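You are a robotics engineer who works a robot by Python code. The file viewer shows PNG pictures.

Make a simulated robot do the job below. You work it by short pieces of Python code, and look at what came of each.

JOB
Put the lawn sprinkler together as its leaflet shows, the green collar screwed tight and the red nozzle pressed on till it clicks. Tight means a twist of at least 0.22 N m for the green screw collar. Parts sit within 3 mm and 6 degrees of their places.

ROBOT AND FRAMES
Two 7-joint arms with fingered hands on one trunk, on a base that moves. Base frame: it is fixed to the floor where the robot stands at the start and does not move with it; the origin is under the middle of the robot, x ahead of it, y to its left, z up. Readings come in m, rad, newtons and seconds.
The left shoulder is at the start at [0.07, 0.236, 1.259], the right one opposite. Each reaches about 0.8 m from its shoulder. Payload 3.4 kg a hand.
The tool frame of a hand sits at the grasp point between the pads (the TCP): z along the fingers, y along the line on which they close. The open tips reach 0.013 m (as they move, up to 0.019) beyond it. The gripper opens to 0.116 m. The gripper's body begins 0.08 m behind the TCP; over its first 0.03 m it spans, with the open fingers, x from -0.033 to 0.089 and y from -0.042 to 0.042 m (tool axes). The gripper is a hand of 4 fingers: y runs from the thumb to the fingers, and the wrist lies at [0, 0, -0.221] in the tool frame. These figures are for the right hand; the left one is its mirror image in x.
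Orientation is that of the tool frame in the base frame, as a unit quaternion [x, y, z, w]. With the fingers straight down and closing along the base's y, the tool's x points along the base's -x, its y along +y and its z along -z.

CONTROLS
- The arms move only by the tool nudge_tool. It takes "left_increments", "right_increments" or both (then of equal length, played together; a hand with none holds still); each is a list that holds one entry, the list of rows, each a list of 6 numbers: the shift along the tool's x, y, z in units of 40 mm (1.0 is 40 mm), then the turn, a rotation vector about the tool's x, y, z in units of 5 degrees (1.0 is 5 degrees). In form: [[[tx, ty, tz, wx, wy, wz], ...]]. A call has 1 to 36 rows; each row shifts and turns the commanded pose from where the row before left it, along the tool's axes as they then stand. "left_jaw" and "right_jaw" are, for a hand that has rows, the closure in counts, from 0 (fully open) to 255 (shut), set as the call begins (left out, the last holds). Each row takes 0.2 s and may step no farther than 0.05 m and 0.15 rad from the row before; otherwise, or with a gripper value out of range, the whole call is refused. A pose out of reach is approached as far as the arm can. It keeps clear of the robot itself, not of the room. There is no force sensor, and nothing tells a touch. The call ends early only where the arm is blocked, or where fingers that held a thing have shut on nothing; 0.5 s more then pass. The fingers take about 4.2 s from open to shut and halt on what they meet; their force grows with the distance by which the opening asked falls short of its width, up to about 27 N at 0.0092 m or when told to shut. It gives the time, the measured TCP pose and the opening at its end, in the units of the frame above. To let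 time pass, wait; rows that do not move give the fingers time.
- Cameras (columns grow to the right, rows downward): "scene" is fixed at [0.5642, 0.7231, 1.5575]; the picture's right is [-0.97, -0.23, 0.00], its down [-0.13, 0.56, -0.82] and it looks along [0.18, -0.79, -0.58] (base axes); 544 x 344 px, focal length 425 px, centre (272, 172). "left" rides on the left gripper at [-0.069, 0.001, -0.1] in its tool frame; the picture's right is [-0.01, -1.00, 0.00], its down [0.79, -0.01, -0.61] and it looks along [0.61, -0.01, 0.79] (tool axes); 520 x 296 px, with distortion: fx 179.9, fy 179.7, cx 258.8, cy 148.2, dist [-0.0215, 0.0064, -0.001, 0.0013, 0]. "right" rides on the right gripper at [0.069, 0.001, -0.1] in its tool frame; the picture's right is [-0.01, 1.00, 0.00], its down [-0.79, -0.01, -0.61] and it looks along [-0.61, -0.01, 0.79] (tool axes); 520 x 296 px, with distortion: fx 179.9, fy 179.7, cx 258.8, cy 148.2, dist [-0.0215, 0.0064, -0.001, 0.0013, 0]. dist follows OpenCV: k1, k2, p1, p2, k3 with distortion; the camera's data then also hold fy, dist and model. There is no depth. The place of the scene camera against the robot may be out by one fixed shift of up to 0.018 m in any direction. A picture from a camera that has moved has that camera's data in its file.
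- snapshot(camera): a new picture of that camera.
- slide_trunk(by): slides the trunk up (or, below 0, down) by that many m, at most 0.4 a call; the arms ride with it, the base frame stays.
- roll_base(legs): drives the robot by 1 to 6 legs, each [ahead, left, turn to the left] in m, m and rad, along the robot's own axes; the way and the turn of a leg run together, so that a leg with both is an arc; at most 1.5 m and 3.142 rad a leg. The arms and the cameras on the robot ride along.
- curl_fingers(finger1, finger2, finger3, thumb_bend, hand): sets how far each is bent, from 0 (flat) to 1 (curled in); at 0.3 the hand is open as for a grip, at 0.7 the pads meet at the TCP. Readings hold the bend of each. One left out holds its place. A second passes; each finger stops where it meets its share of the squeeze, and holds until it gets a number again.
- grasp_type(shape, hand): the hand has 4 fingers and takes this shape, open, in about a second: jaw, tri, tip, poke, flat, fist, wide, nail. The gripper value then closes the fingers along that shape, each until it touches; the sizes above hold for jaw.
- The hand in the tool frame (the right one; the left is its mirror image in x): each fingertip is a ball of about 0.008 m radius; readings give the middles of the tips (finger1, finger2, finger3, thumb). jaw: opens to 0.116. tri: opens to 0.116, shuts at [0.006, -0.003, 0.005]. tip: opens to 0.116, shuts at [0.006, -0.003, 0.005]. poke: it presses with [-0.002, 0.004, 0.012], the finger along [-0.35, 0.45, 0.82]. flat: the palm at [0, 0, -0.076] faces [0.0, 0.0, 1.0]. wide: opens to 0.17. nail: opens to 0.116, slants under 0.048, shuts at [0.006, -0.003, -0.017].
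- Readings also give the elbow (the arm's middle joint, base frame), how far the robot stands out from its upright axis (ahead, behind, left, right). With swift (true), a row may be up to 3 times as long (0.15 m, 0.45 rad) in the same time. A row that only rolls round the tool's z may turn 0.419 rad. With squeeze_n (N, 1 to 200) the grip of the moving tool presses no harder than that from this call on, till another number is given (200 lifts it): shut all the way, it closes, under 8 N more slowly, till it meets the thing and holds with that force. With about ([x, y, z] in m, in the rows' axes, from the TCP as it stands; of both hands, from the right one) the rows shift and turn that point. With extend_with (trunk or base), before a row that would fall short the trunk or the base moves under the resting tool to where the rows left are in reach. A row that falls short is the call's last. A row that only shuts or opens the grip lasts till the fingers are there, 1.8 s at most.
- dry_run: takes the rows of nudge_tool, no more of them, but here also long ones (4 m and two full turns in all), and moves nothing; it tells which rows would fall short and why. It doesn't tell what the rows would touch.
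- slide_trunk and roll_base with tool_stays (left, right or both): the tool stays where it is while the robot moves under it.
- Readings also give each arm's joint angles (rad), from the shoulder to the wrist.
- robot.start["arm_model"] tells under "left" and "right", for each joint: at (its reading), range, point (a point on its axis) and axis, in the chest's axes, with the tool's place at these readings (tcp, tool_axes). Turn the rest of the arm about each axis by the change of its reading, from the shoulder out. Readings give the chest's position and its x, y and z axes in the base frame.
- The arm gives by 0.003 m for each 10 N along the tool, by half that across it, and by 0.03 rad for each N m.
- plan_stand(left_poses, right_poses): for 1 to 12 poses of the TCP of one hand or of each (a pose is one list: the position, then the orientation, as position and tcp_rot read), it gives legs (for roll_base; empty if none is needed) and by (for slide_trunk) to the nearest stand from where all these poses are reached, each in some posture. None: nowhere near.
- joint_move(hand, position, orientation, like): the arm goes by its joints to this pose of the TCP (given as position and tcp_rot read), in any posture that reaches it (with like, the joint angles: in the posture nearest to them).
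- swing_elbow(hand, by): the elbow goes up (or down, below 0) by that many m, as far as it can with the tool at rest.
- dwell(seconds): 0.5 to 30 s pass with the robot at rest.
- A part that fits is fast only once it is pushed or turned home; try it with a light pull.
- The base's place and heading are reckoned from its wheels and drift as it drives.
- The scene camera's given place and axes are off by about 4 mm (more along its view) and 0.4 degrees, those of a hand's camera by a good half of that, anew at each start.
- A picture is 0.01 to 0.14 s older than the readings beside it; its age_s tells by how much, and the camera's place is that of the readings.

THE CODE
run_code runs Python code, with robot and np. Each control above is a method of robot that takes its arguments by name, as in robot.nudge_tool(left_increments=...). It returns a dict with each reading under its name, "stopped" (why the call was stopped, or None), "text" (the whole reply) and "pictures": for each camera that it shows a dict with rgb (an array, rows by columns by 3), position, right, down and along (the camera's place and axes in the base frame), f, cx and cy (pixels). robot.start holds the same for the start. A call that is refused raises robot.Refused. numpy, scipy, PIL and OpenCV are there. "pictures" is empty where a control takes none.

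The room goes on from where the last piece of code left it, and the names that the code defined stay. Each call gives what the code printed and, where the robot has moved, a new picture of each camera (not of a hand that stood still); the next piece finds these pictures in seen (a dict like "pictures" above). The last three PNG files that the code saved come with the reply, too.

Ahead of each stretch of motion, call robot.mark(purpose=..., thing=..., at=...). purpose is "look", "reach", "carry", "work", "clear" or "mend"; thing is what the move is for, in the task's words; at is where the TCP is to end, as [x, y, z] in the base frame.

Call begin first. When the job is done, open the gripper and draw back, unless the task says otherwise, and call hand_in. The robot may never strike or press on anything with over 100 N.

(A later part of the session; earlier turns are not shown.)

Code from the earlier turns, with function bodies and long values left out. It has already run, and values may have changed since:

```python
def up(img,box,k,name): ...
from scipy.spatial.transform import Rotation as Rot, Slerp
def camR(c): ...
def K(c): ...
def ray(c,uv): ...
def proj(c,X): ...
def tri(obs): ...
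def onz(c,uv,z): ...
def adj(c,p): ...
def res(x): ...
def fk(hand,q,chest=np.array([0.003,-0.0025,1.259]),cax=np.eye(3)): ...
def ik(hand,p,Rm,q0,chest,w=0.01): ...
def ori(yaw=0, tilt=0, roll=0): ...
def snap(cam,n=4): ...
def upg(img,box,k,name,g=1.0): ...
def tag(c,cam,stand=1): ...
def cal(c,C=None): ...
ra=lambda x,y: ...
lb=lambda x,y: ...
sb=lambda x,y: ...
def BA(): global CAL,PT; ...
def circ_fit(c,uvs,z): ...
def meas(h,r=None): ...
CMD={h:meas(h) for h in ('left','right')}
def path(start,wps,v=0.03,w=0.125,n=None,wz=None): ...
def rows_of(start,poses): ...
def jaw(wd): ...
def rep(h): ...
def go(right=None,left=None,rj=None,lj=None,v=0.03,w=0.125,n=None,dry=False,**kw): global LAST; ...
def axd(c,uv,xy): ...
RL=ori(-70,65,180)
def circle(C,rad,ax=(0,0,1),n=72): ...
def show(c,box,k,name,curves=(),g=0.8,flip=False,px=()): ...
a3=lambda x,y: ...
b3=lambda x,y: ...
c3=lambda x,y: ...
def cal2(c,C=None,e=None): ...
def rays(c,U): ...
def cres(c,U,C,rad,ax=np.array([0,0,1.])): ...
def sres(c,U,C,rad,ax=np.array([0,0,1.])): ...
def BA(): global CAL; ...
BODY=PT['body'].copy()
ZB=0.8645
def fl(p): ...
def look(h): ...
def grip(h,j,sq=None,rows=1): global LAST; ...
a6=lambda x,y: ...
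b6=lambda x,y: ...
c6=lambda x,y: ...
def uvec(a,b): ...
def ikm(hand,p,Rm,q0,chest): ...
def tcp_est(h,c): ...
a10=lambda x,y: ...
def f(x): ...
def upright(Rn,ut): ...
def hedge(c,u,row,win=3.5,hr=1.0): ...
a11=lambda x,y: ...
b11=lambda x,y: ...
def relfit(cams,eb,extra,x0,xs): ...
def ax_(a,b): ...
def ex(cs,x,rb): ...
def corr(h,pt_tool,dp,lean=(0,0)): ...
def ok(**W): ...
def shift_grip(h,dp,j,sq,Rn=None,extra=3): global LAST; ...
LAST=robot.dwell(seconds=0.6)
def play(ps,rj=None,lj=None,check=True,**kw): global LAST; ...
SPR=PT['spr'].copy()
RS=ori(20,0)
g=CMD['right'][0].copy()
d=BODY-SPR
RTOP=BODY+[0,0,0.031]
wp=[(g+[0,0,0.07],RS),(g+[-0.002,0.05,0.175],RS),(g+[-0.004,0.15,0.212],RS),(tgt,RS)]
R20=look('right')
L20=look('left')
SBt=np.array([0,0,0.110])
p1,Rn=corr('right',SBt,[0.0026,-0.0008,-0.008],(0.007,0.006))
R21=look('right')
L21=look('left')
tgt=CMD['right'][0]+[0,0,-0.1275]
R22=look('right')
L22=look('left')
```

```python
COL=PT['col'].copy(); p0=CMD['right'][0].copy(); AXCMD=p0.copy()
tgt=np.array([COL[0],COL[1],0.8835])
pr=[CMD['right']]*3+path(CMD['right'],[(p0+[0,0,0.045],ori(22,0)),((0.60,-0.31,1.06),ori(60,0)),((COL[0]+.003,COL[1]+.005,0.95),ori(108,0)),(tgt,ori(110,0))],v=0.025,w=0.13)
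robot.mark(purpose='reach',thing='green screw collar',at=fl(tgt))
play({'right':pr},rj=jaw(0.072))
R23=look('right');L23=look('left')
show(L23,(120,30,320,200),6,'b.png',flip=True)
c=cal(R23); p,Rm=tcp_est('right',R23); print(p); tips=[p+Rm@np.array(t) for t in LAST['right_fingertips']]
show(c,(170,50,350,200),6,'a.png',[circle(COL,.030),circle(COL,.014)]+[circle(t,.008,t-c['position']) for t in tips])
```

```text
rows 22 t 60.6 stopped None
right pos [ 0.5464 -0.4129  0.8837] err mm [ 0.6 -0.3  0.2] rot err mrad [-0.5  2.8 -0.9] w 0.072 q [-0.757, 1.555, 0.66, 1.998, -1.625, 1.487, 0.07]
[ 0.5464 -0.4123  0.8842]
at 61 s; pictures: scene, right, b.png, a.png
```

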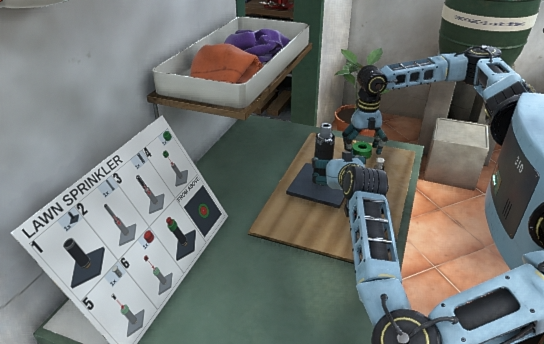

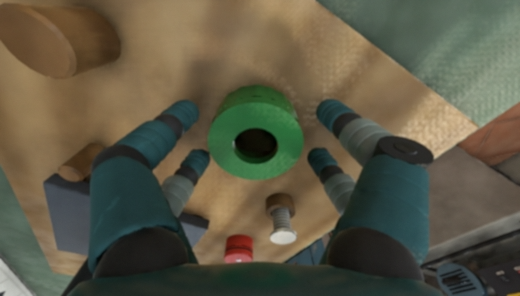

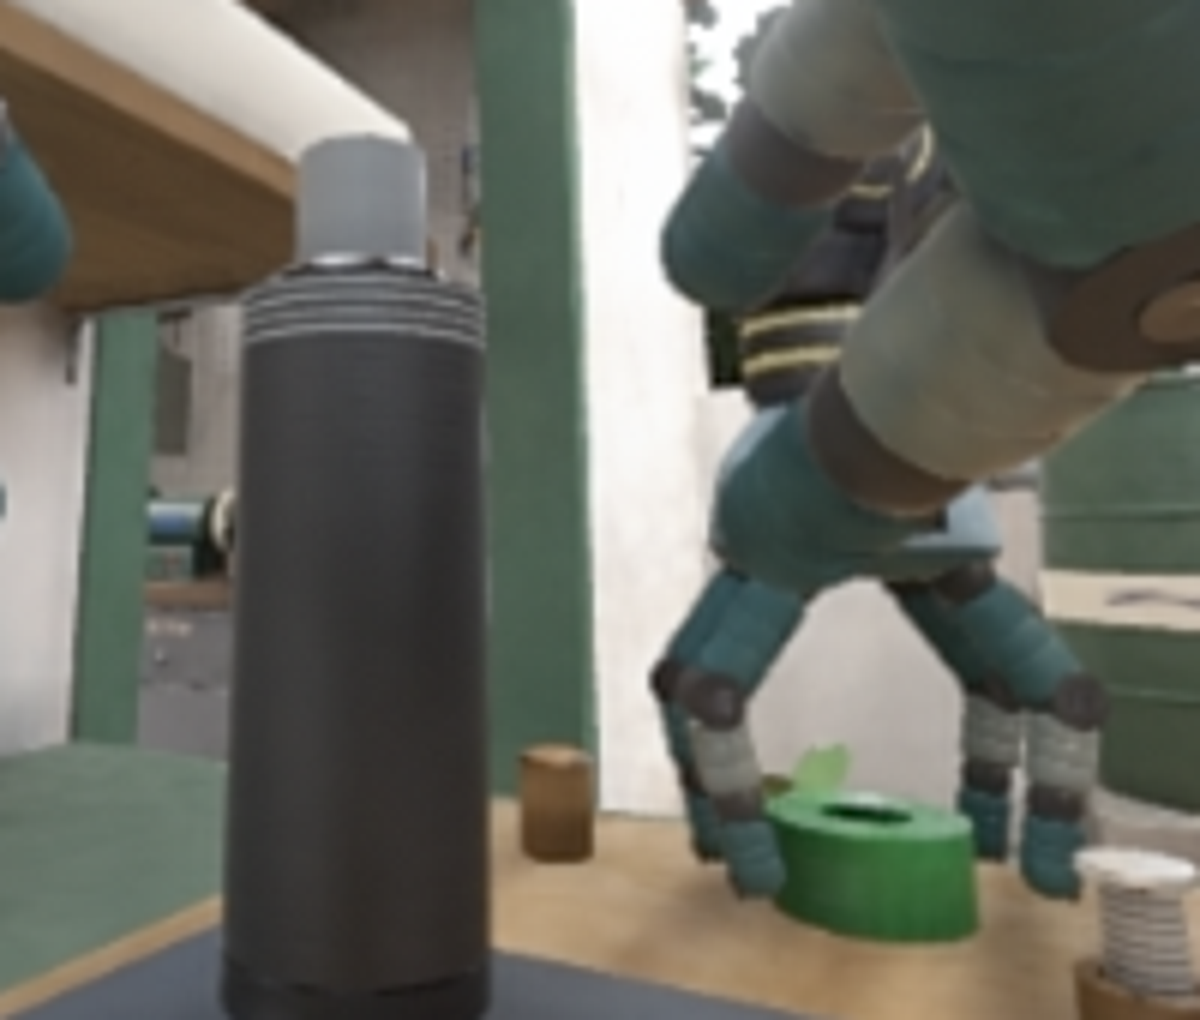

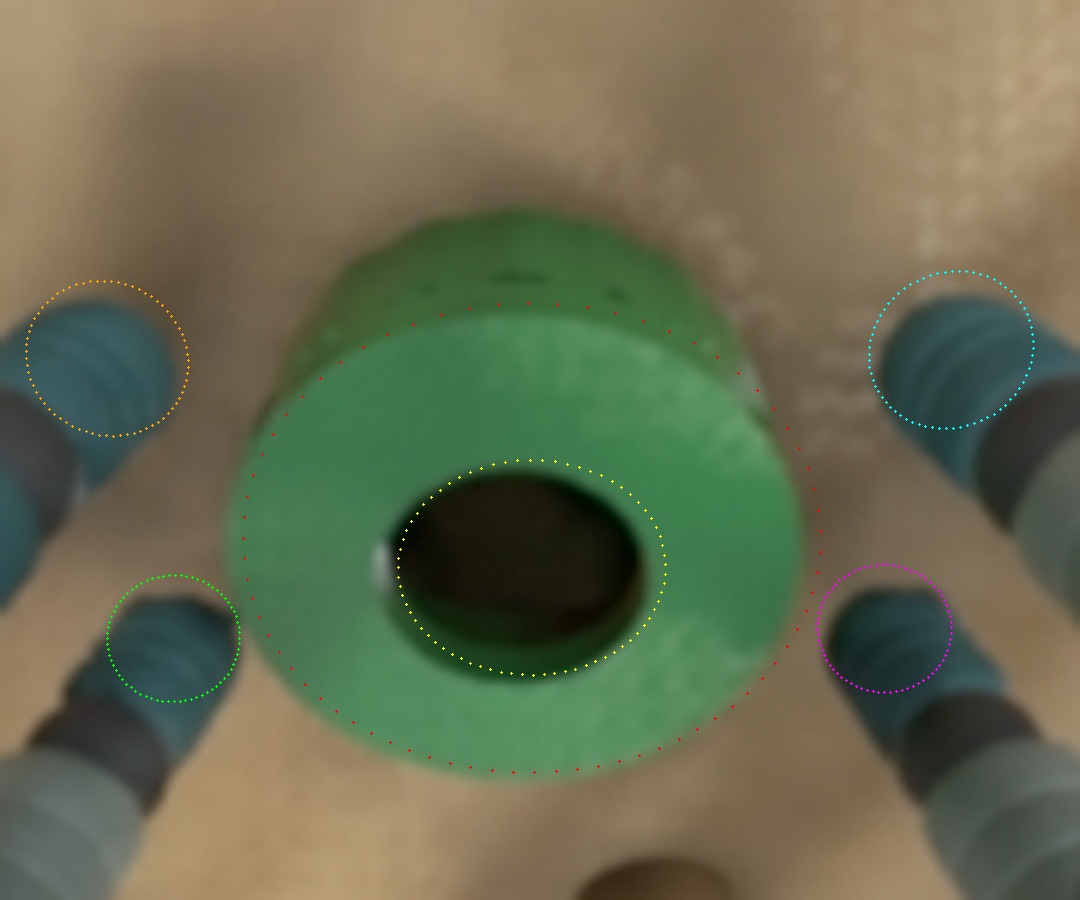

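```python
shift_grip('right',-0.0013*CMD['right'][1][:,1],255,12,extra=6)
R24=look('right')
c=cal(R24); p,Rm=tcp_est('right',R24); print(p)
show(c,(170,50,350,200),6,'a.png',[circle(COL,.030),circle(COL,.014)])
```

```text
t 62.4 None [[0.0194, 0.029, 0.0038], [-0.019, 0.0297, 0.0053], [-0.0189, -0.0278, 0.0042], [0.0188, -0.028, 0.004]] [0.55, 0.55, 0.56, 0.55]
right pos [ 0.547  -0.4128  0.8837] err mm [ 0.  -0.7  0.2] rot err mrad [ 0.   0.  -0.9] w 0.0429 q [-0.757, 1.559, 0.658, 1.997, -1.623, 1.484, 0.07]
[ 0.5472 -0.4127  0.8841]
at 62 s; pictures: scene, right, a.png
```

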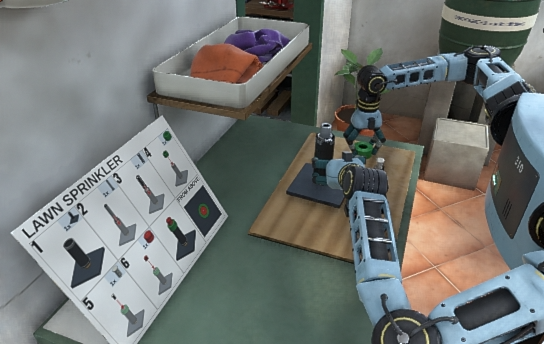

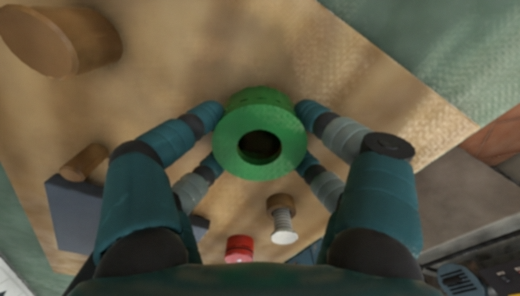

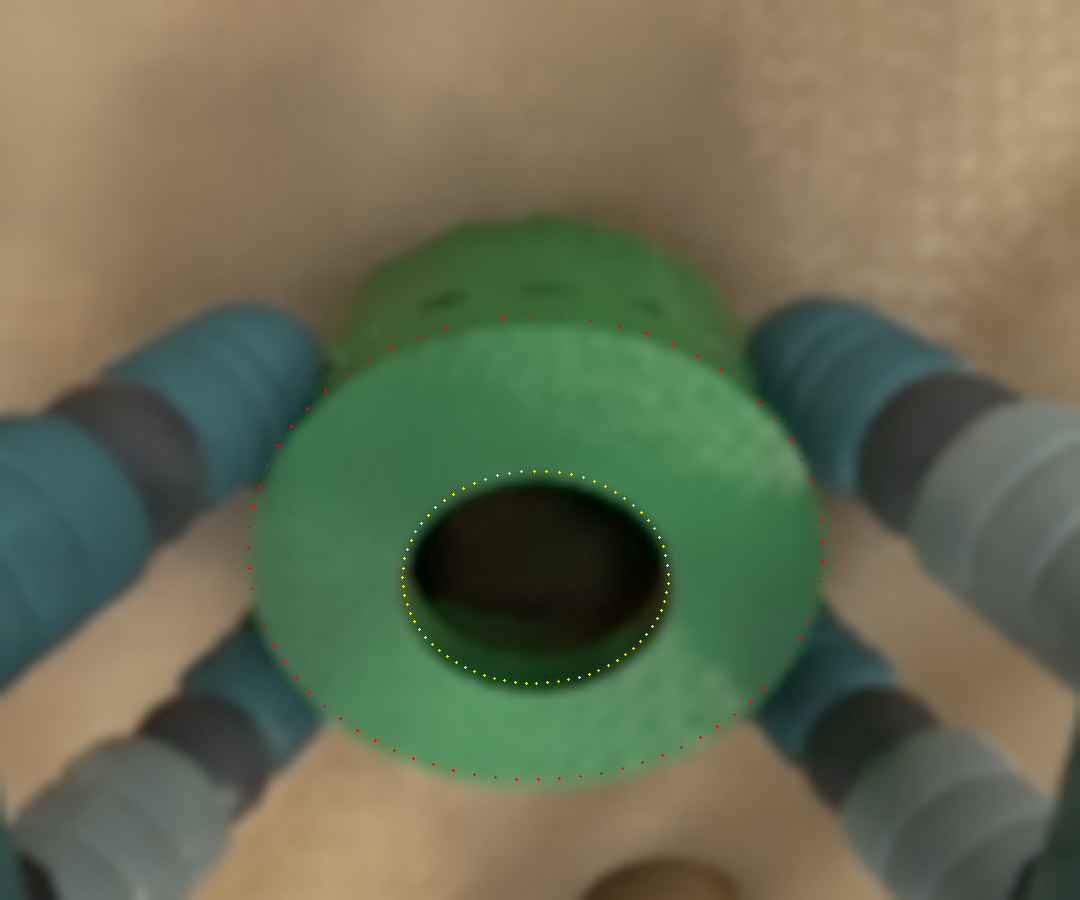

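```python
g=CMD['right'][0].copy(); tgt=np.array([0.6455,-0.2208,1.081])
wp=[(g+[0.002,0.003,0.06],ori(118,0)),((0.595,-0.32,1.075),ori(165,0)),((0.636,-0.24,1.093),ori(194,0)),(tgt,ori(200,0))]
robot.mark(purpose='carry',thing='green screw collar onto the body',at=fl(tgt))
play({'right':path(CMD['right'],wp,v=0.025,w=0.125)}); print(LAST['right_fingertips'])
R25=look('right');L25=look('left')
show(L25,(210,130,310,230),10,'b.png',flip=True)
show(cal(R25),(200,40,320,190),8,'a.png',[circle(BODY,.0245),circle(RTOP,.0135)],g=0.6)
```

```text
rows 17 t 66.3 stopped None
right pos [ 0.6452 -0.2196  1.0813] err mm [-0.3  1.2  0.3] rot err mrad [-5.9 -1.   4.9] w 0.0429 q [-0.838, 2.388, 1.1, 1.604, -1.063, 1.625, -1.185]
[[0.0194, 0.029, 0.0038], [-0.019, 0.0306, 0.0043], [-0.0189, -0.0278, 0.0042], [0.0188, -0.028, 0.004]]
at 66 s; pictures: scene, right, b.png, a.png
```

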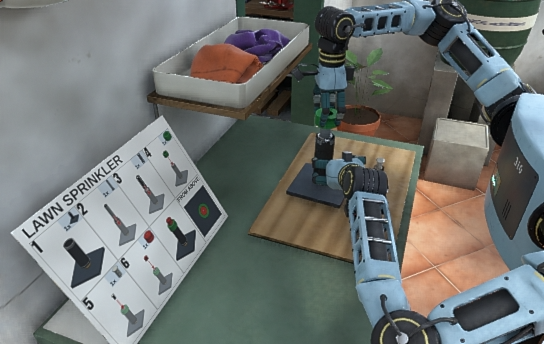

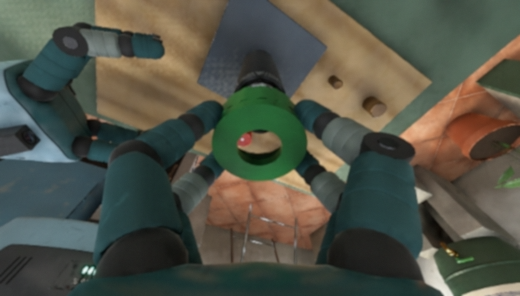

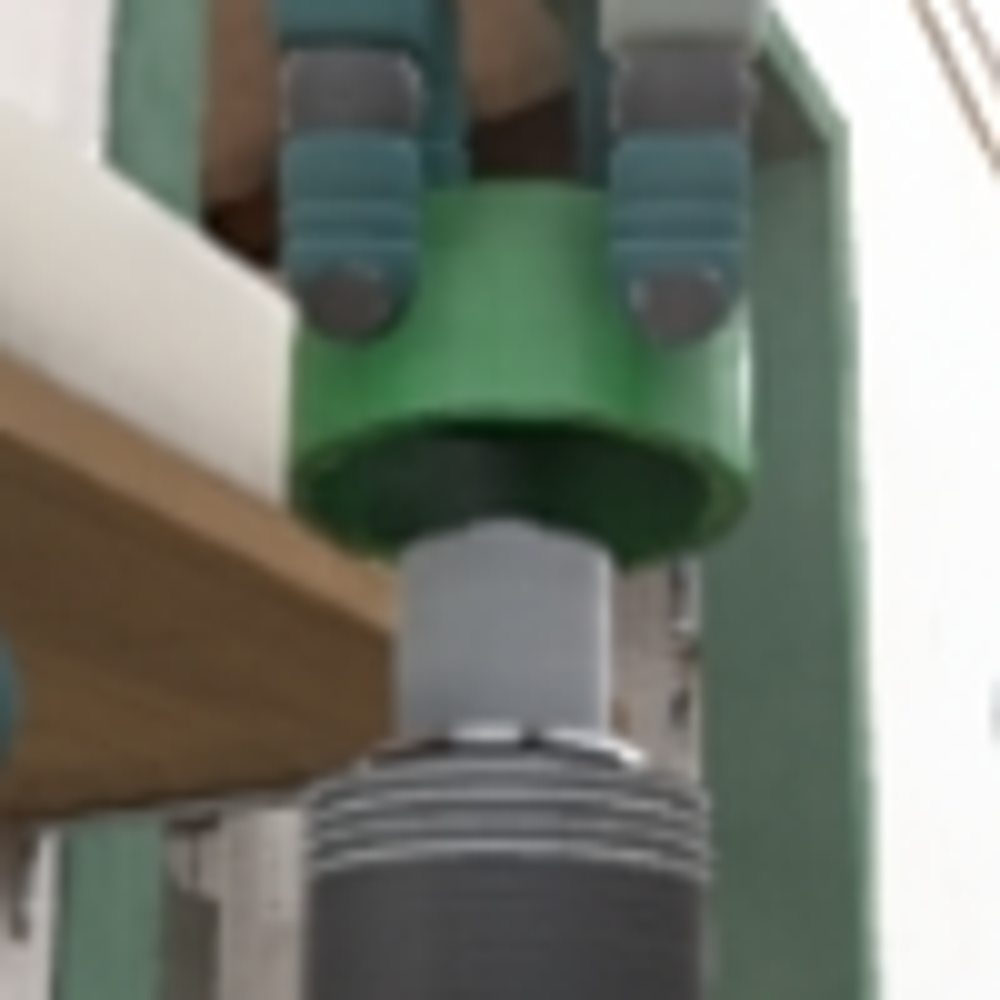

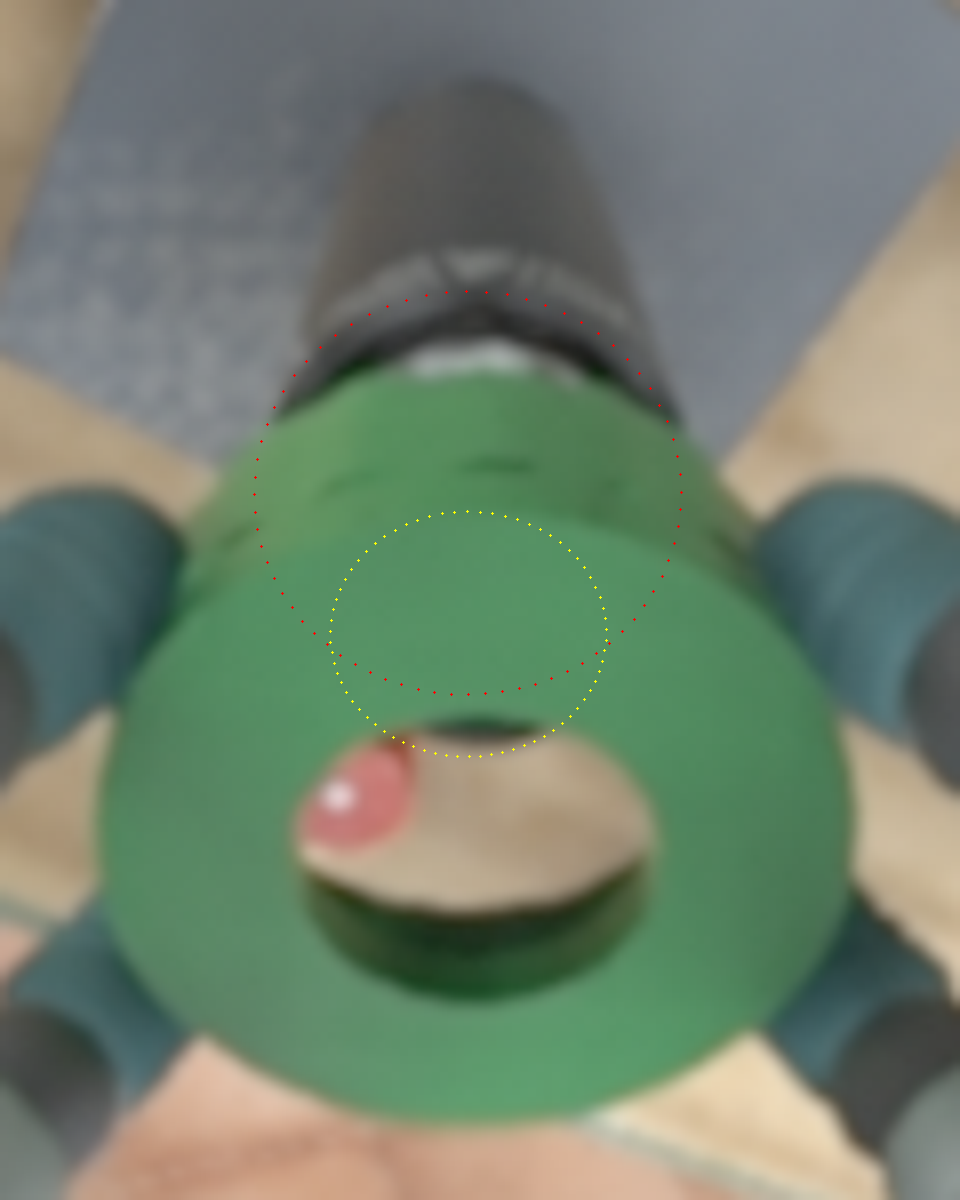

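```python
p0,Rn=CMD['right']; p1=p0+[0.0019,0.0004,-0.012]; tgt=p1+[0,0,-0.0145]
go(right=[(p1,Rn),(tgt,Rn)],v=0.008); print(LAST['right_fingertips'])
R26=look('right');L26=look('left')
show(L26,(210,130,310,230),10,'b.png',flip=True)
show(cal(R26),(200,40,320,190),8,'a.png',g=0.6)
b=lambda c,x,y:hedge(c,310-x/10,230-y/10,2)[0]
print([(y,(b(L26,x0,y)+b(L26,x1,y))/2) for x0,x1,y in [(268,745,600),(268,745,640),(303,708,900),(302,708,980)]])
```

```text
rows 6 t 67.9 stopped None
right pos [ 0.6458 -0.2196  1.0561] err mm [-1.6  0.8  1.6] rot err mrad [-5.9 -1.   4.9] w 0.0429 q [-0.892, 2.363, 1.103, 1.646, -1.108, 1.581, -1.166]
[[0.0194, 0.029, 0.0038], [-0.019, 0.0306, 0.0043], [-0.0189, -0.0278, 0.0042], [0.0188, -0.028, 0.004]]
[(600, 259.18677903315825), (640, 259.46274642512543), (900, 259.80542026760185), (980, 260.0101220846467)]
at 68 s; pictures: scene, right, b.png, a.png
```

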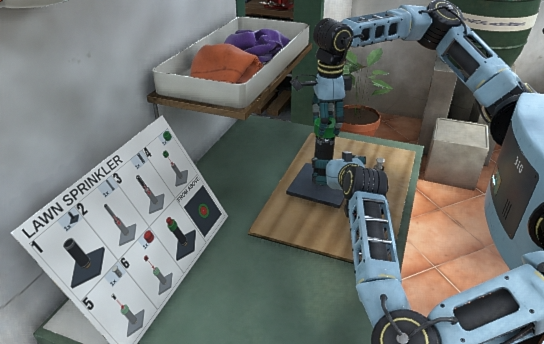

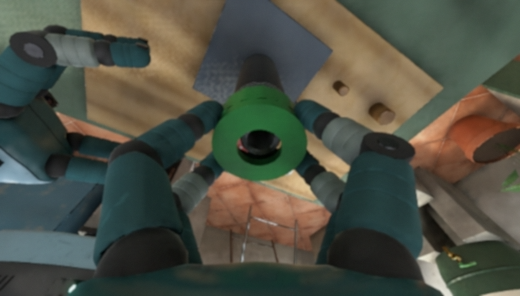

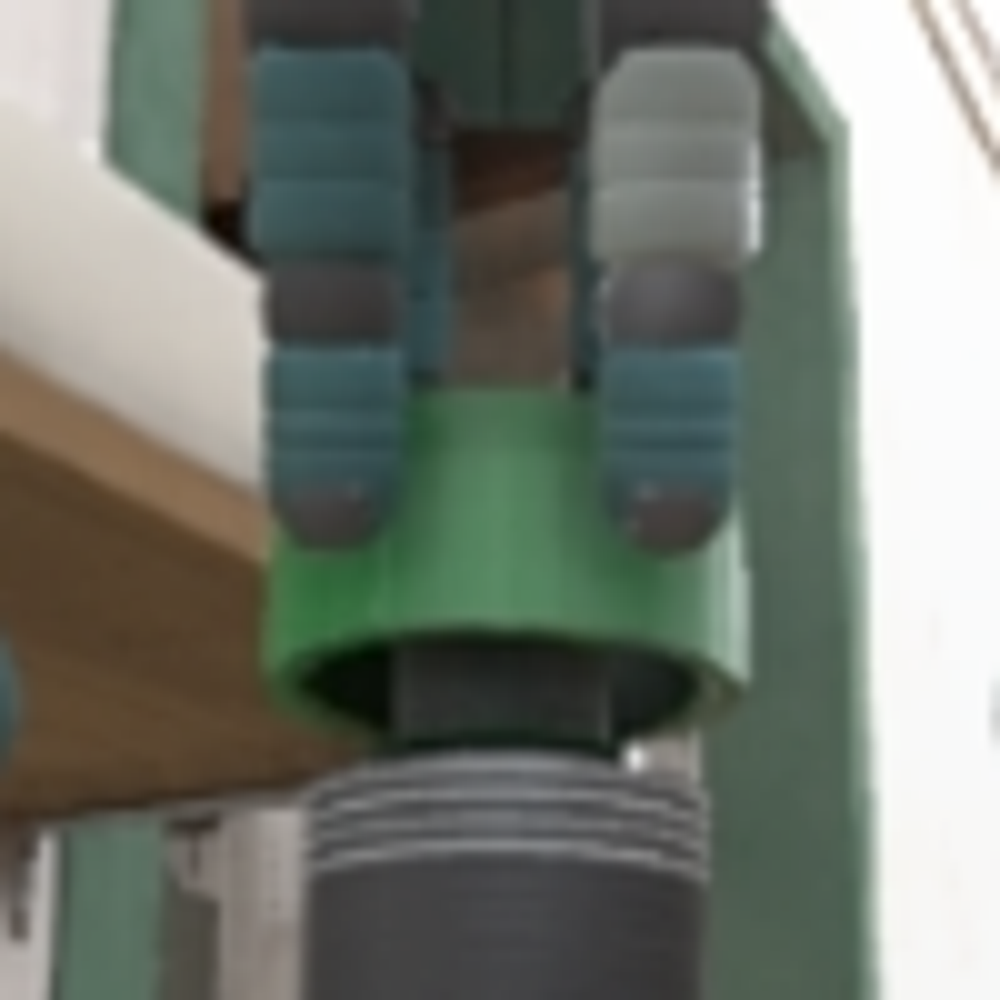

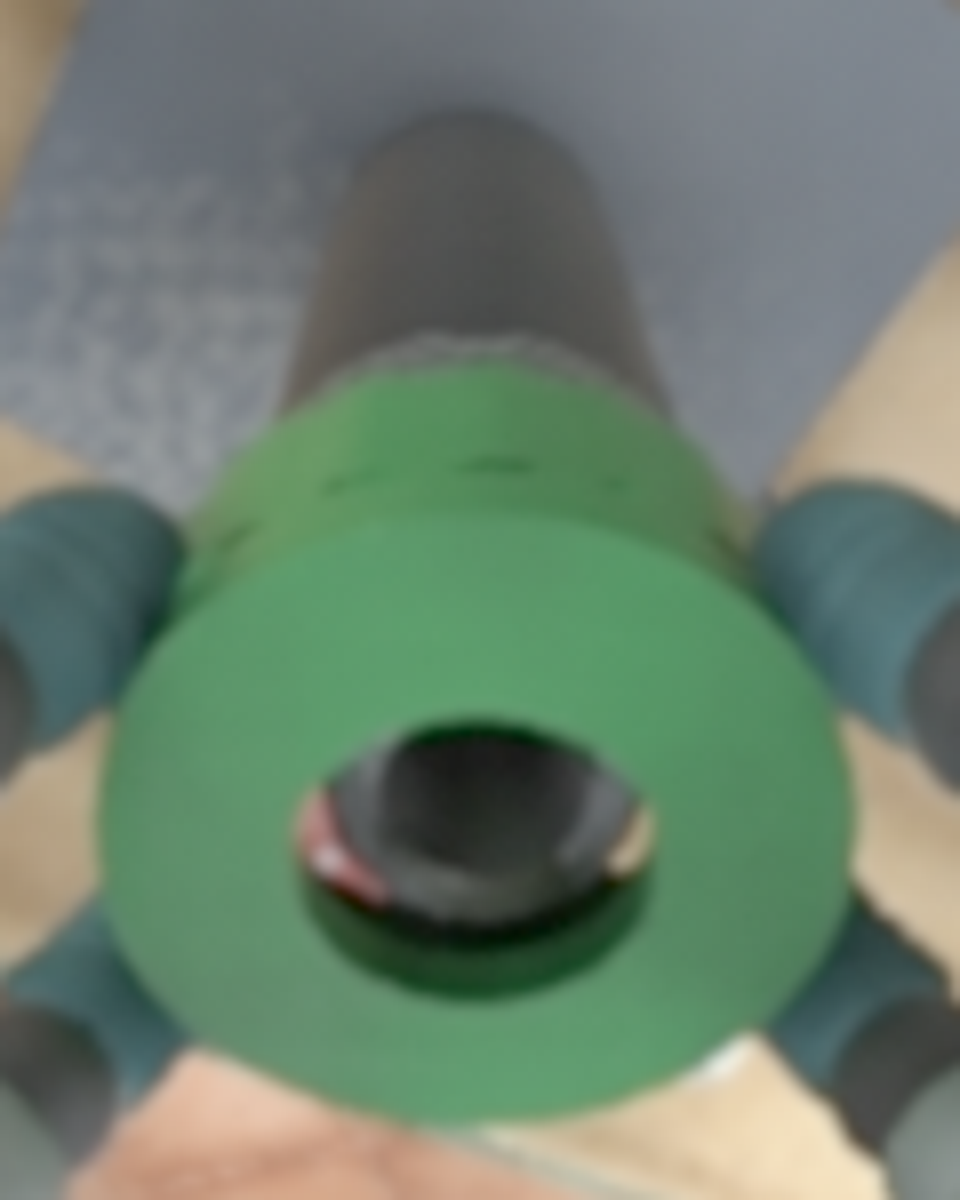

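```python
p0,Rn=CMD['right']; p1=p0+0.00025*Rn[:,1]+[0.0002,0.0001,-0.002]; tgt=p1+[0,0,-0.023]
robot.mark(purpose='carry',thing='green screw collar onto the thread',at=fl(tgt))
go(right=[(p1,Rn),(tgt,Rn)],v=0.004); print(LAST['right_fingertips'])
R27=look('right');L27=look('left')
show(L27,(210,110,310,210),10,'b.png',flip=True)
show(cal(R27),(200,40,320,190),8,'a.png',g=0.6)
```

```text
rows 9 t 70.2 stopped None
right pos [ 0.6469 -0.2205  1.0374] err mm [-0.8  0.   7.9] rot err mrad [-5.2 -5.   4.9] w 0.0428 q [-0.915, 2.358, 1.077, 1.669, -1.131, 1.532, -1.162]
[[0.0194, 0.029, 0.0038], [-0.019, 0.0306, 0.0043], [-0.0189, -0.0278, 0.0042], [0.0188, -0.028, 0.004]]
at 70 s; pictures: scene, right, b.png, a.png
```

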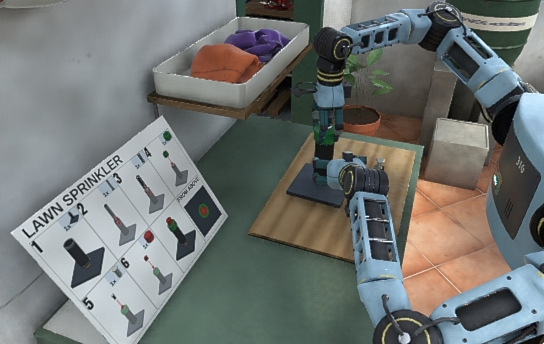

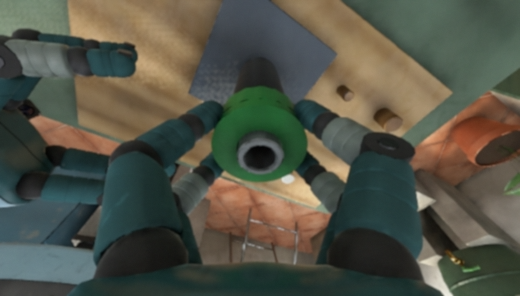

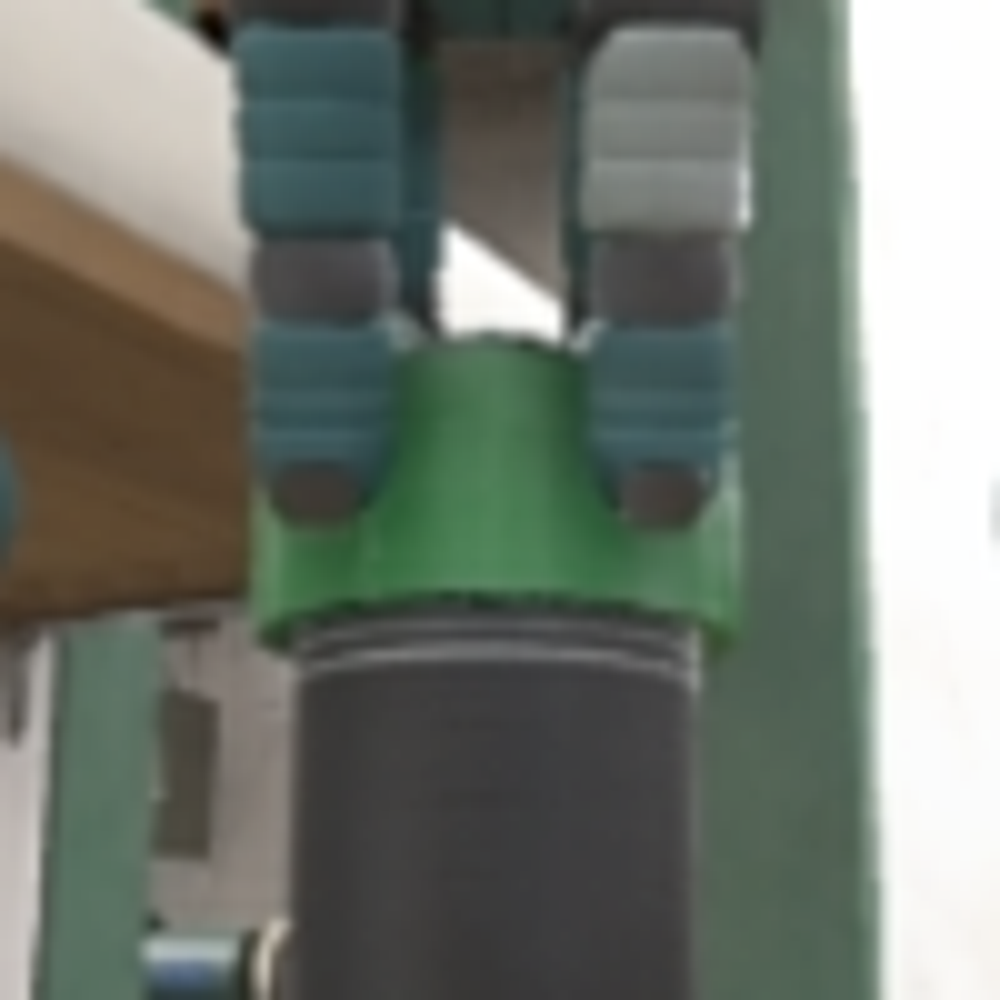

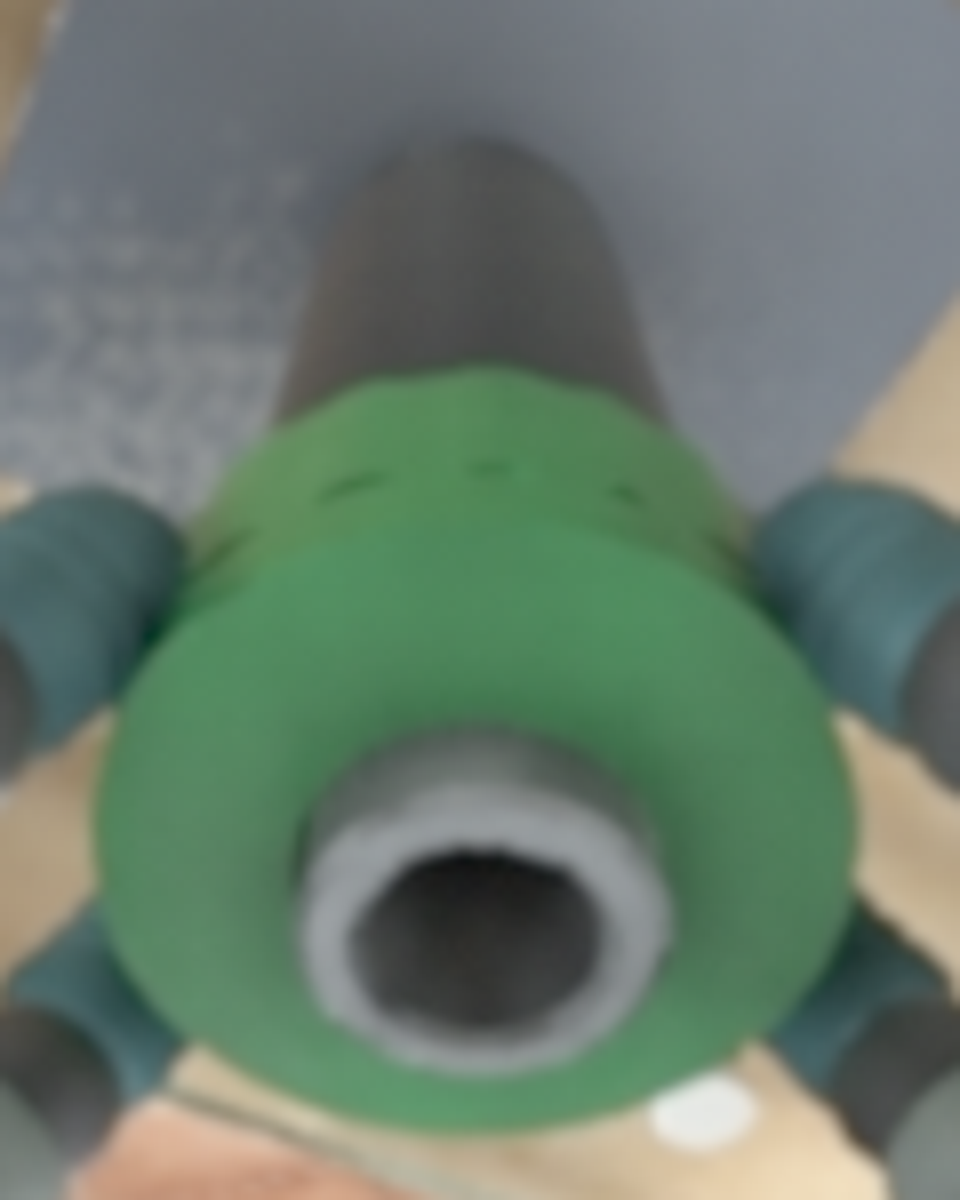

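```python
LH=np.array([BODY[0]+0.0012,BODY[1]-0.0008,0.932])-0.004*RL[:,2]
robot.mark(purpose='reach',thing='sprinkler body, steadied by the left hand',at=fl(LH))
pl_=path(CMD['left'],[(LH-0.04*RL[:,2],RL),(LH,RL)],v=0.02)
pr=path(CMD['right'],[(CMD['right'][0]+[0,0,0.004],CMD['right'][1])],n=4)
play({'left':pl_,'right':pr})
R28=look('right');L28=look('left')
c=cal(L28);p,Rm=tcp_est('left',L28); tips=[p+Rm@np.array(t) for t in LAST['left_fingertips']]
show(c,(130,0,390,280),4,'b.png',[circle(BODY,.0248),circle([*BODY[:2],.903],.0248)]+[circle(t,.008,t-c['position']) for t in tips],flip=True)
```

```text
rows 8 t 72.5 stopped None
left pos [ 0.644  -0.217   0.9348] err mm [0.4 0.3 1.1] rot err mrad [ 5.6 -2.9  7.3] w 0.0748 q [1.018, 0.169, -1.307, 1.581, -2.258, 0.586, 1.717]
right pos [ 0.6469 -0.2205  1.0379] err mm [-0.8  0.   4.4] rot err mrad [-2.  -0.3  4.9] w 0.0428 q [-0.911, 2.358, 1.075, 1.67, -1.127, 1.534, -1.161]
at 72 s; pictures: scene, left, b.png
```

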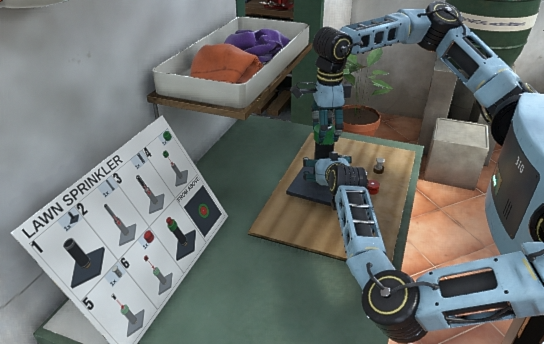

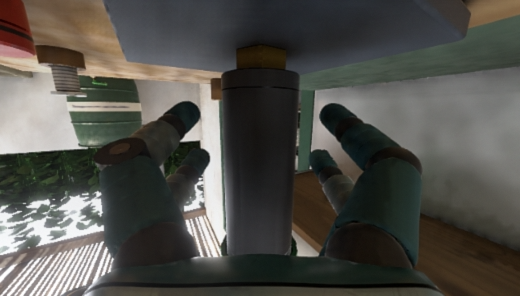

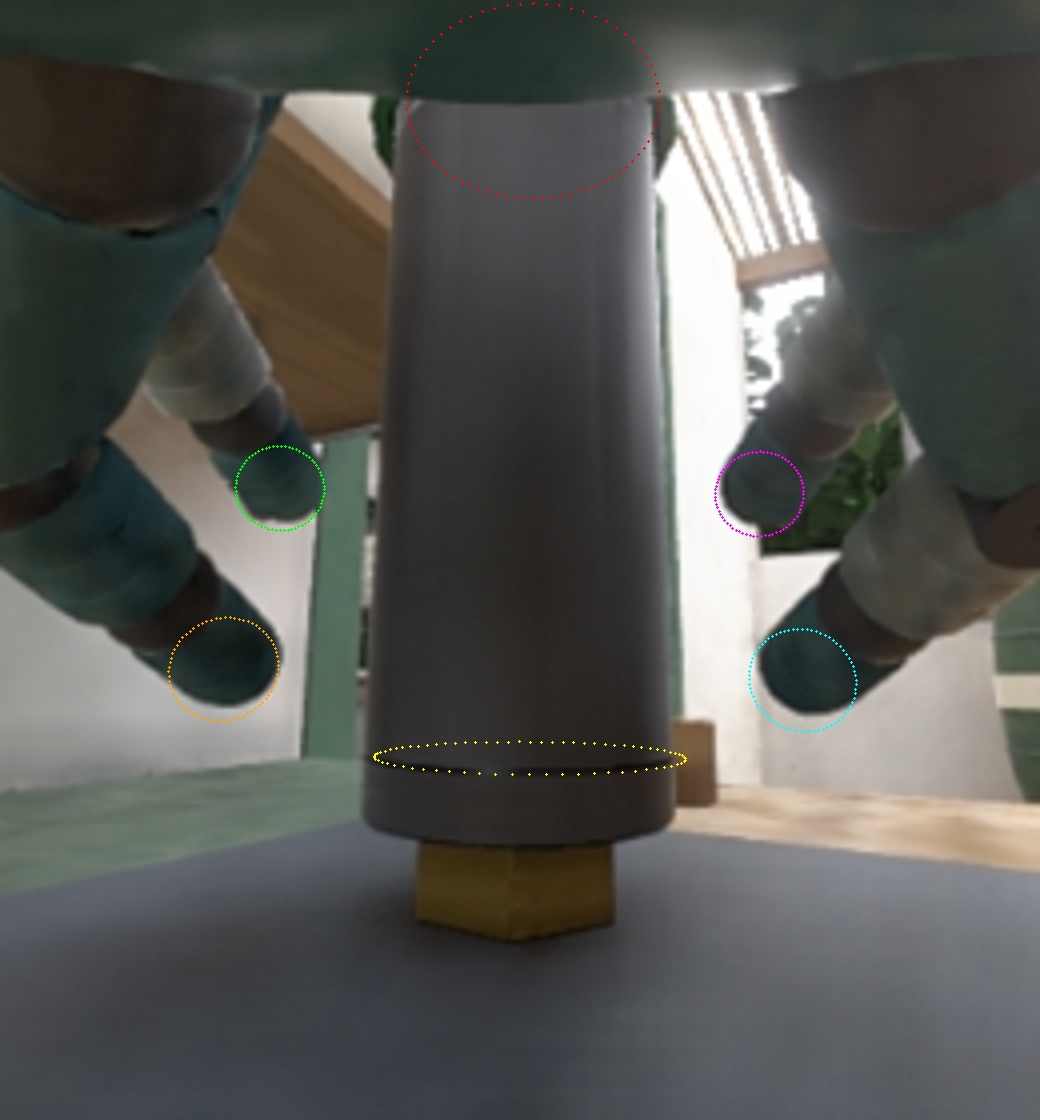

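```python
grip('left',255,22)
L29=look('left');R29=look('right')
ECC=CMD['right'][1].T@np.array([-0.0007,-0.0004,0])
def screw(ang,dz,w=0.145,ecc=True):
    p,Rm=CMD['right']; n=int(np.ceil(abs(ang)/w))+2
    sp=np.minimum(np.minimum(np.arange(1,n+1),np.arange(n,0,-1)),3).astype(float); u=np.cumsum(sp)/sp.sum(); out=[]
    for t in u:
        Rn=Rm@Rot.from_rotvec([0,0,ang*t]).as_matrix(); out.append((p+((Rm-Rn)@ECC if ecc else 0)+[0,0,dz*t],Rn))
    return out
robot.mark(purpose='work',thing='green screw collar, screwing on',at=fl(CMD['right'][0]+[0,0,-.002]))
play({'right':screw(4.02,-0.002)}); print(LAST['right_fingertips']); rep('left')
R30=look('right');L30=look('left');S30=tag(snap('scene'),'scene')
show(L30,(130,0,390,280),3,'b.png',flip=True)
show(cal(R30),(200,40,320,190),8,'a.png',g=0.6)
```

```text
t 74.9 None [[-0.0185, 0.0281, 0.0034], [0.0187, 0.0282, 0.0046], [0.0191, -0.0281, 0.0059], [-0.0192, -0.0281, 0.0036]] [0.57, 0.57, 0.56, 0.55]
left pos [ 0.6442 -0.2172  0.9345] err mm [0.6 0.1 0.8] rot err mrad [ 9.3 -1.4  3.3] w 0.0414 q [1.021, 0.168, -1.309, 1.58, -2.251, 0.588, 1.714]
rows 30 t 81.6 stopped None
right pos [ 0.645  -0.2209  1.0351] err mm [-1.2 -0.2  3.6] rot err mrad [-0.2 -8.2  5.4] w 0.043 q [-0.672, 2.487, 0.735, 1.686, -0.915, 1.351, 2.756]
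[[0.0194, 0.029, 0.0038], [-0.0197, 0.0303, 0.0044], [-0.0188, -0.0295, 0.0032], [0.0182, -0.0291, 0.0041]]
left pos [ 0.6442 -0.2172  0.9345] err mm [0.6 0.1 0.8] rot err mrad [8.9 1.  1.8] w 0.0414 q [1.021, 0.168, -1.309, 1.581, -2.253, 0.59, 1.714]
at 82 s; pictures: scene, right, left, b.png, a.png
```

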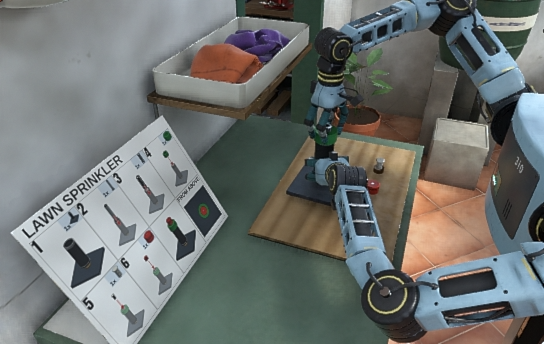

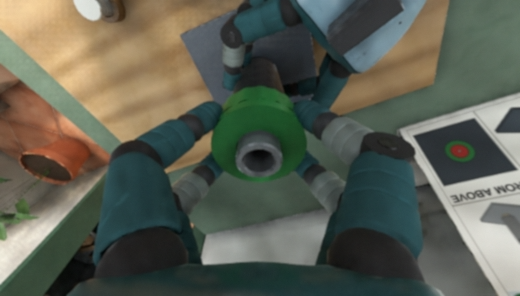

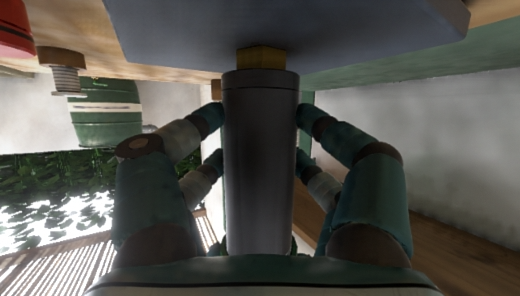

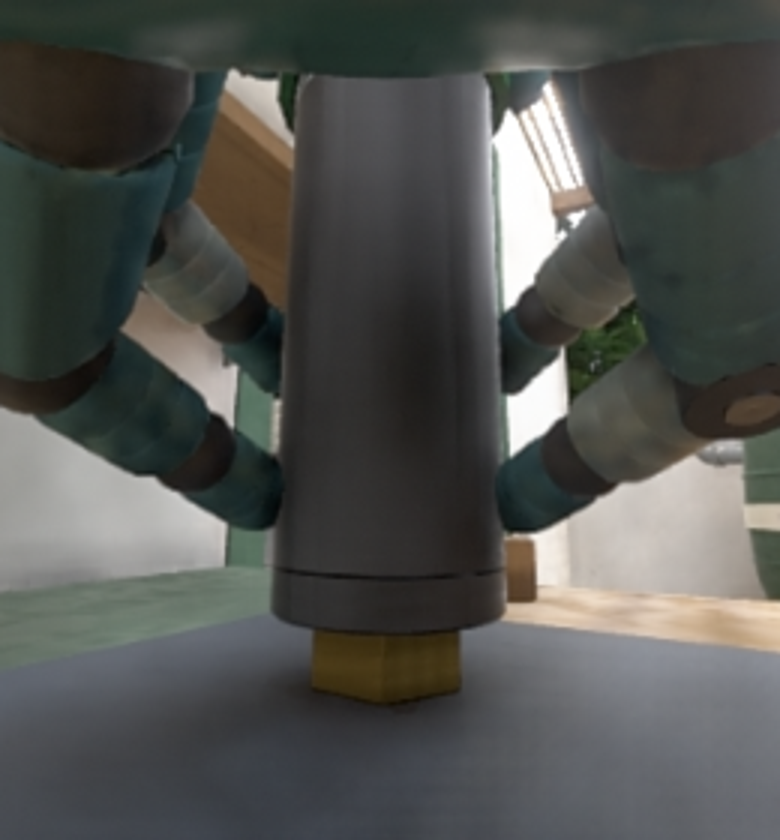

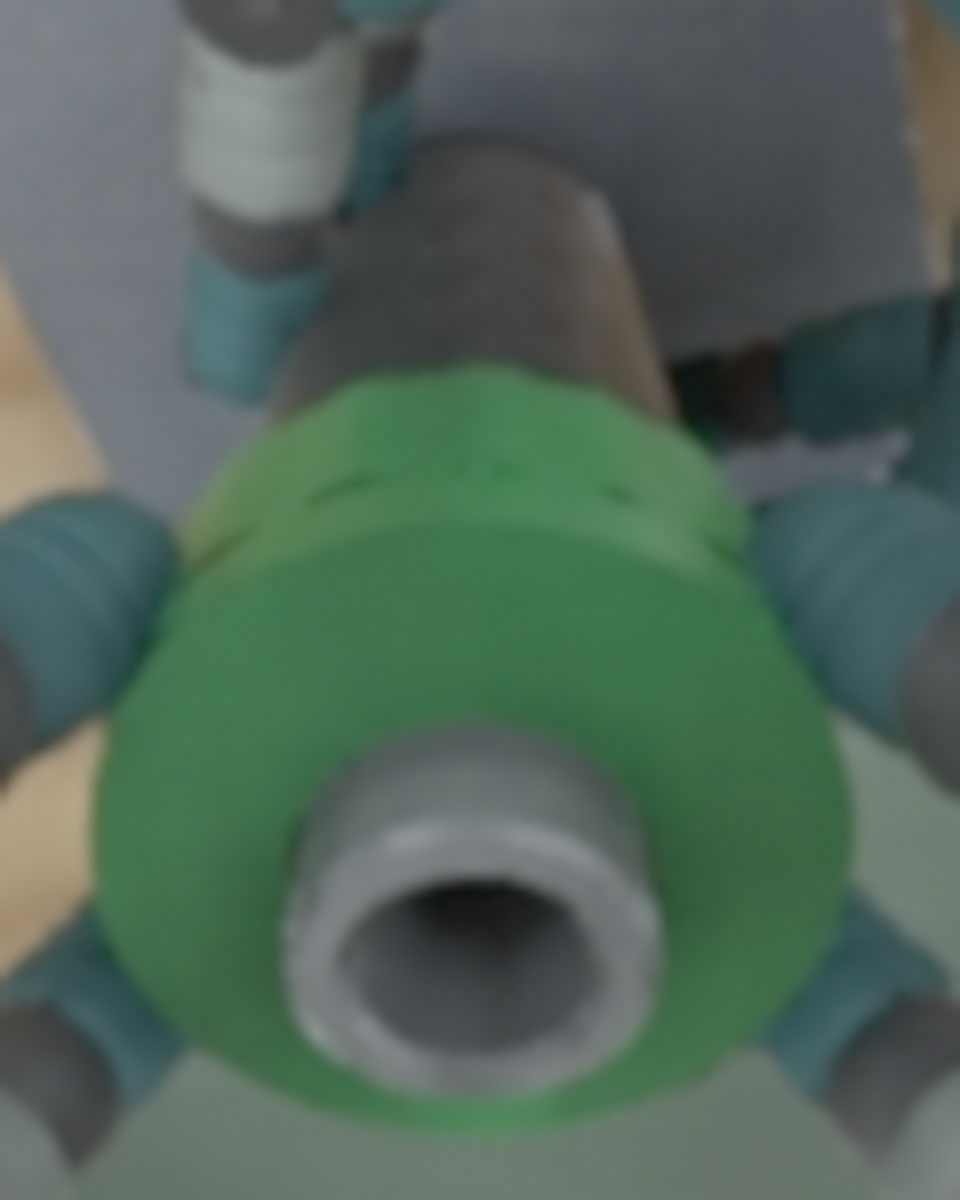

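```python
def yawerr():
    p,Rm=meas('right'); return Rot.from_matrix(Rm@CMD['right'][1].T).as_rotvec()[2]
def unwind(ang,dz):
    global LAST
    p,Rm=CMD['right']; n=int(np.ceil(ang/0.36))+2
    sp=np.minimum(np.minimum(np.arange(1,n+1),np.arange(n,0,-1)),3).astype(float); sp*=ang/sp.sum()
    new=(p+[0,0,dz],Rm)
    rows=rows_of(CMD['right'],[new])[0]+[[0.]*6]*2+[[0,0,0,0,0,float(-np.degrees(a)/5)] for a in sp]
    d=robot.dry_run(right_increments=[rows]); assert d['text'].startswith('every row'),d['text']
    LAST=robot.nudge_tool(right_increments=[rows],right_jaw=jaw(0.061))
    CMD['right']=(new[0],Rm@Rot.from_rotvec([0,0,-ang]).as_matrix()); print('t',LAST['clock'],LAST['stopped']); rep('right')
robot.mark(purpose='work',thing='green screw collar, next stroke',at=fl(CMD['right'][0]))
unwind(5.55,0.003)
assert LAST['stopped'] is None and abs(yawerr())<0.03
R31=look('right')
grip('right',255,9)
R32=look('right')
show(R31,(180,40,340,190),6,'a.png',g=0.6);show(R32,(180,40,340,190),6,'b.png',g=0.6)
```

```text
t 86.4 None
right pos [ 0.6447 -0.2203  1.0339] err mm [-1.5  0.4 -0.6] rot err mrad [-2.4 -3.2  5.5] w 0.0604 q [-0.927, 2.342, 1.1, 1.686, -1.147, 1.541, -2.679]
t 87.6 None [[0.0196, 0.03, 0.0038], [-0.0188, 0.0323, 0.0047], [-0.0187, -0.0306, 0.0046], [0.0182, -0.0289, 0.0047]] [0.55, 0.54, 0.55, 0.55]
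right pos [ 0.645  -0.2201  1.0332] err mm [-1.2  0.6 -1.3] rot err mrad [-1.2 -1.6  1.1] w 0.0447 q [-0.927, 2.342, 1.1, 1.686, -1.143, 1.541, -2.674]
at 88 s; pictures: scene, right, a.png, b.png
```

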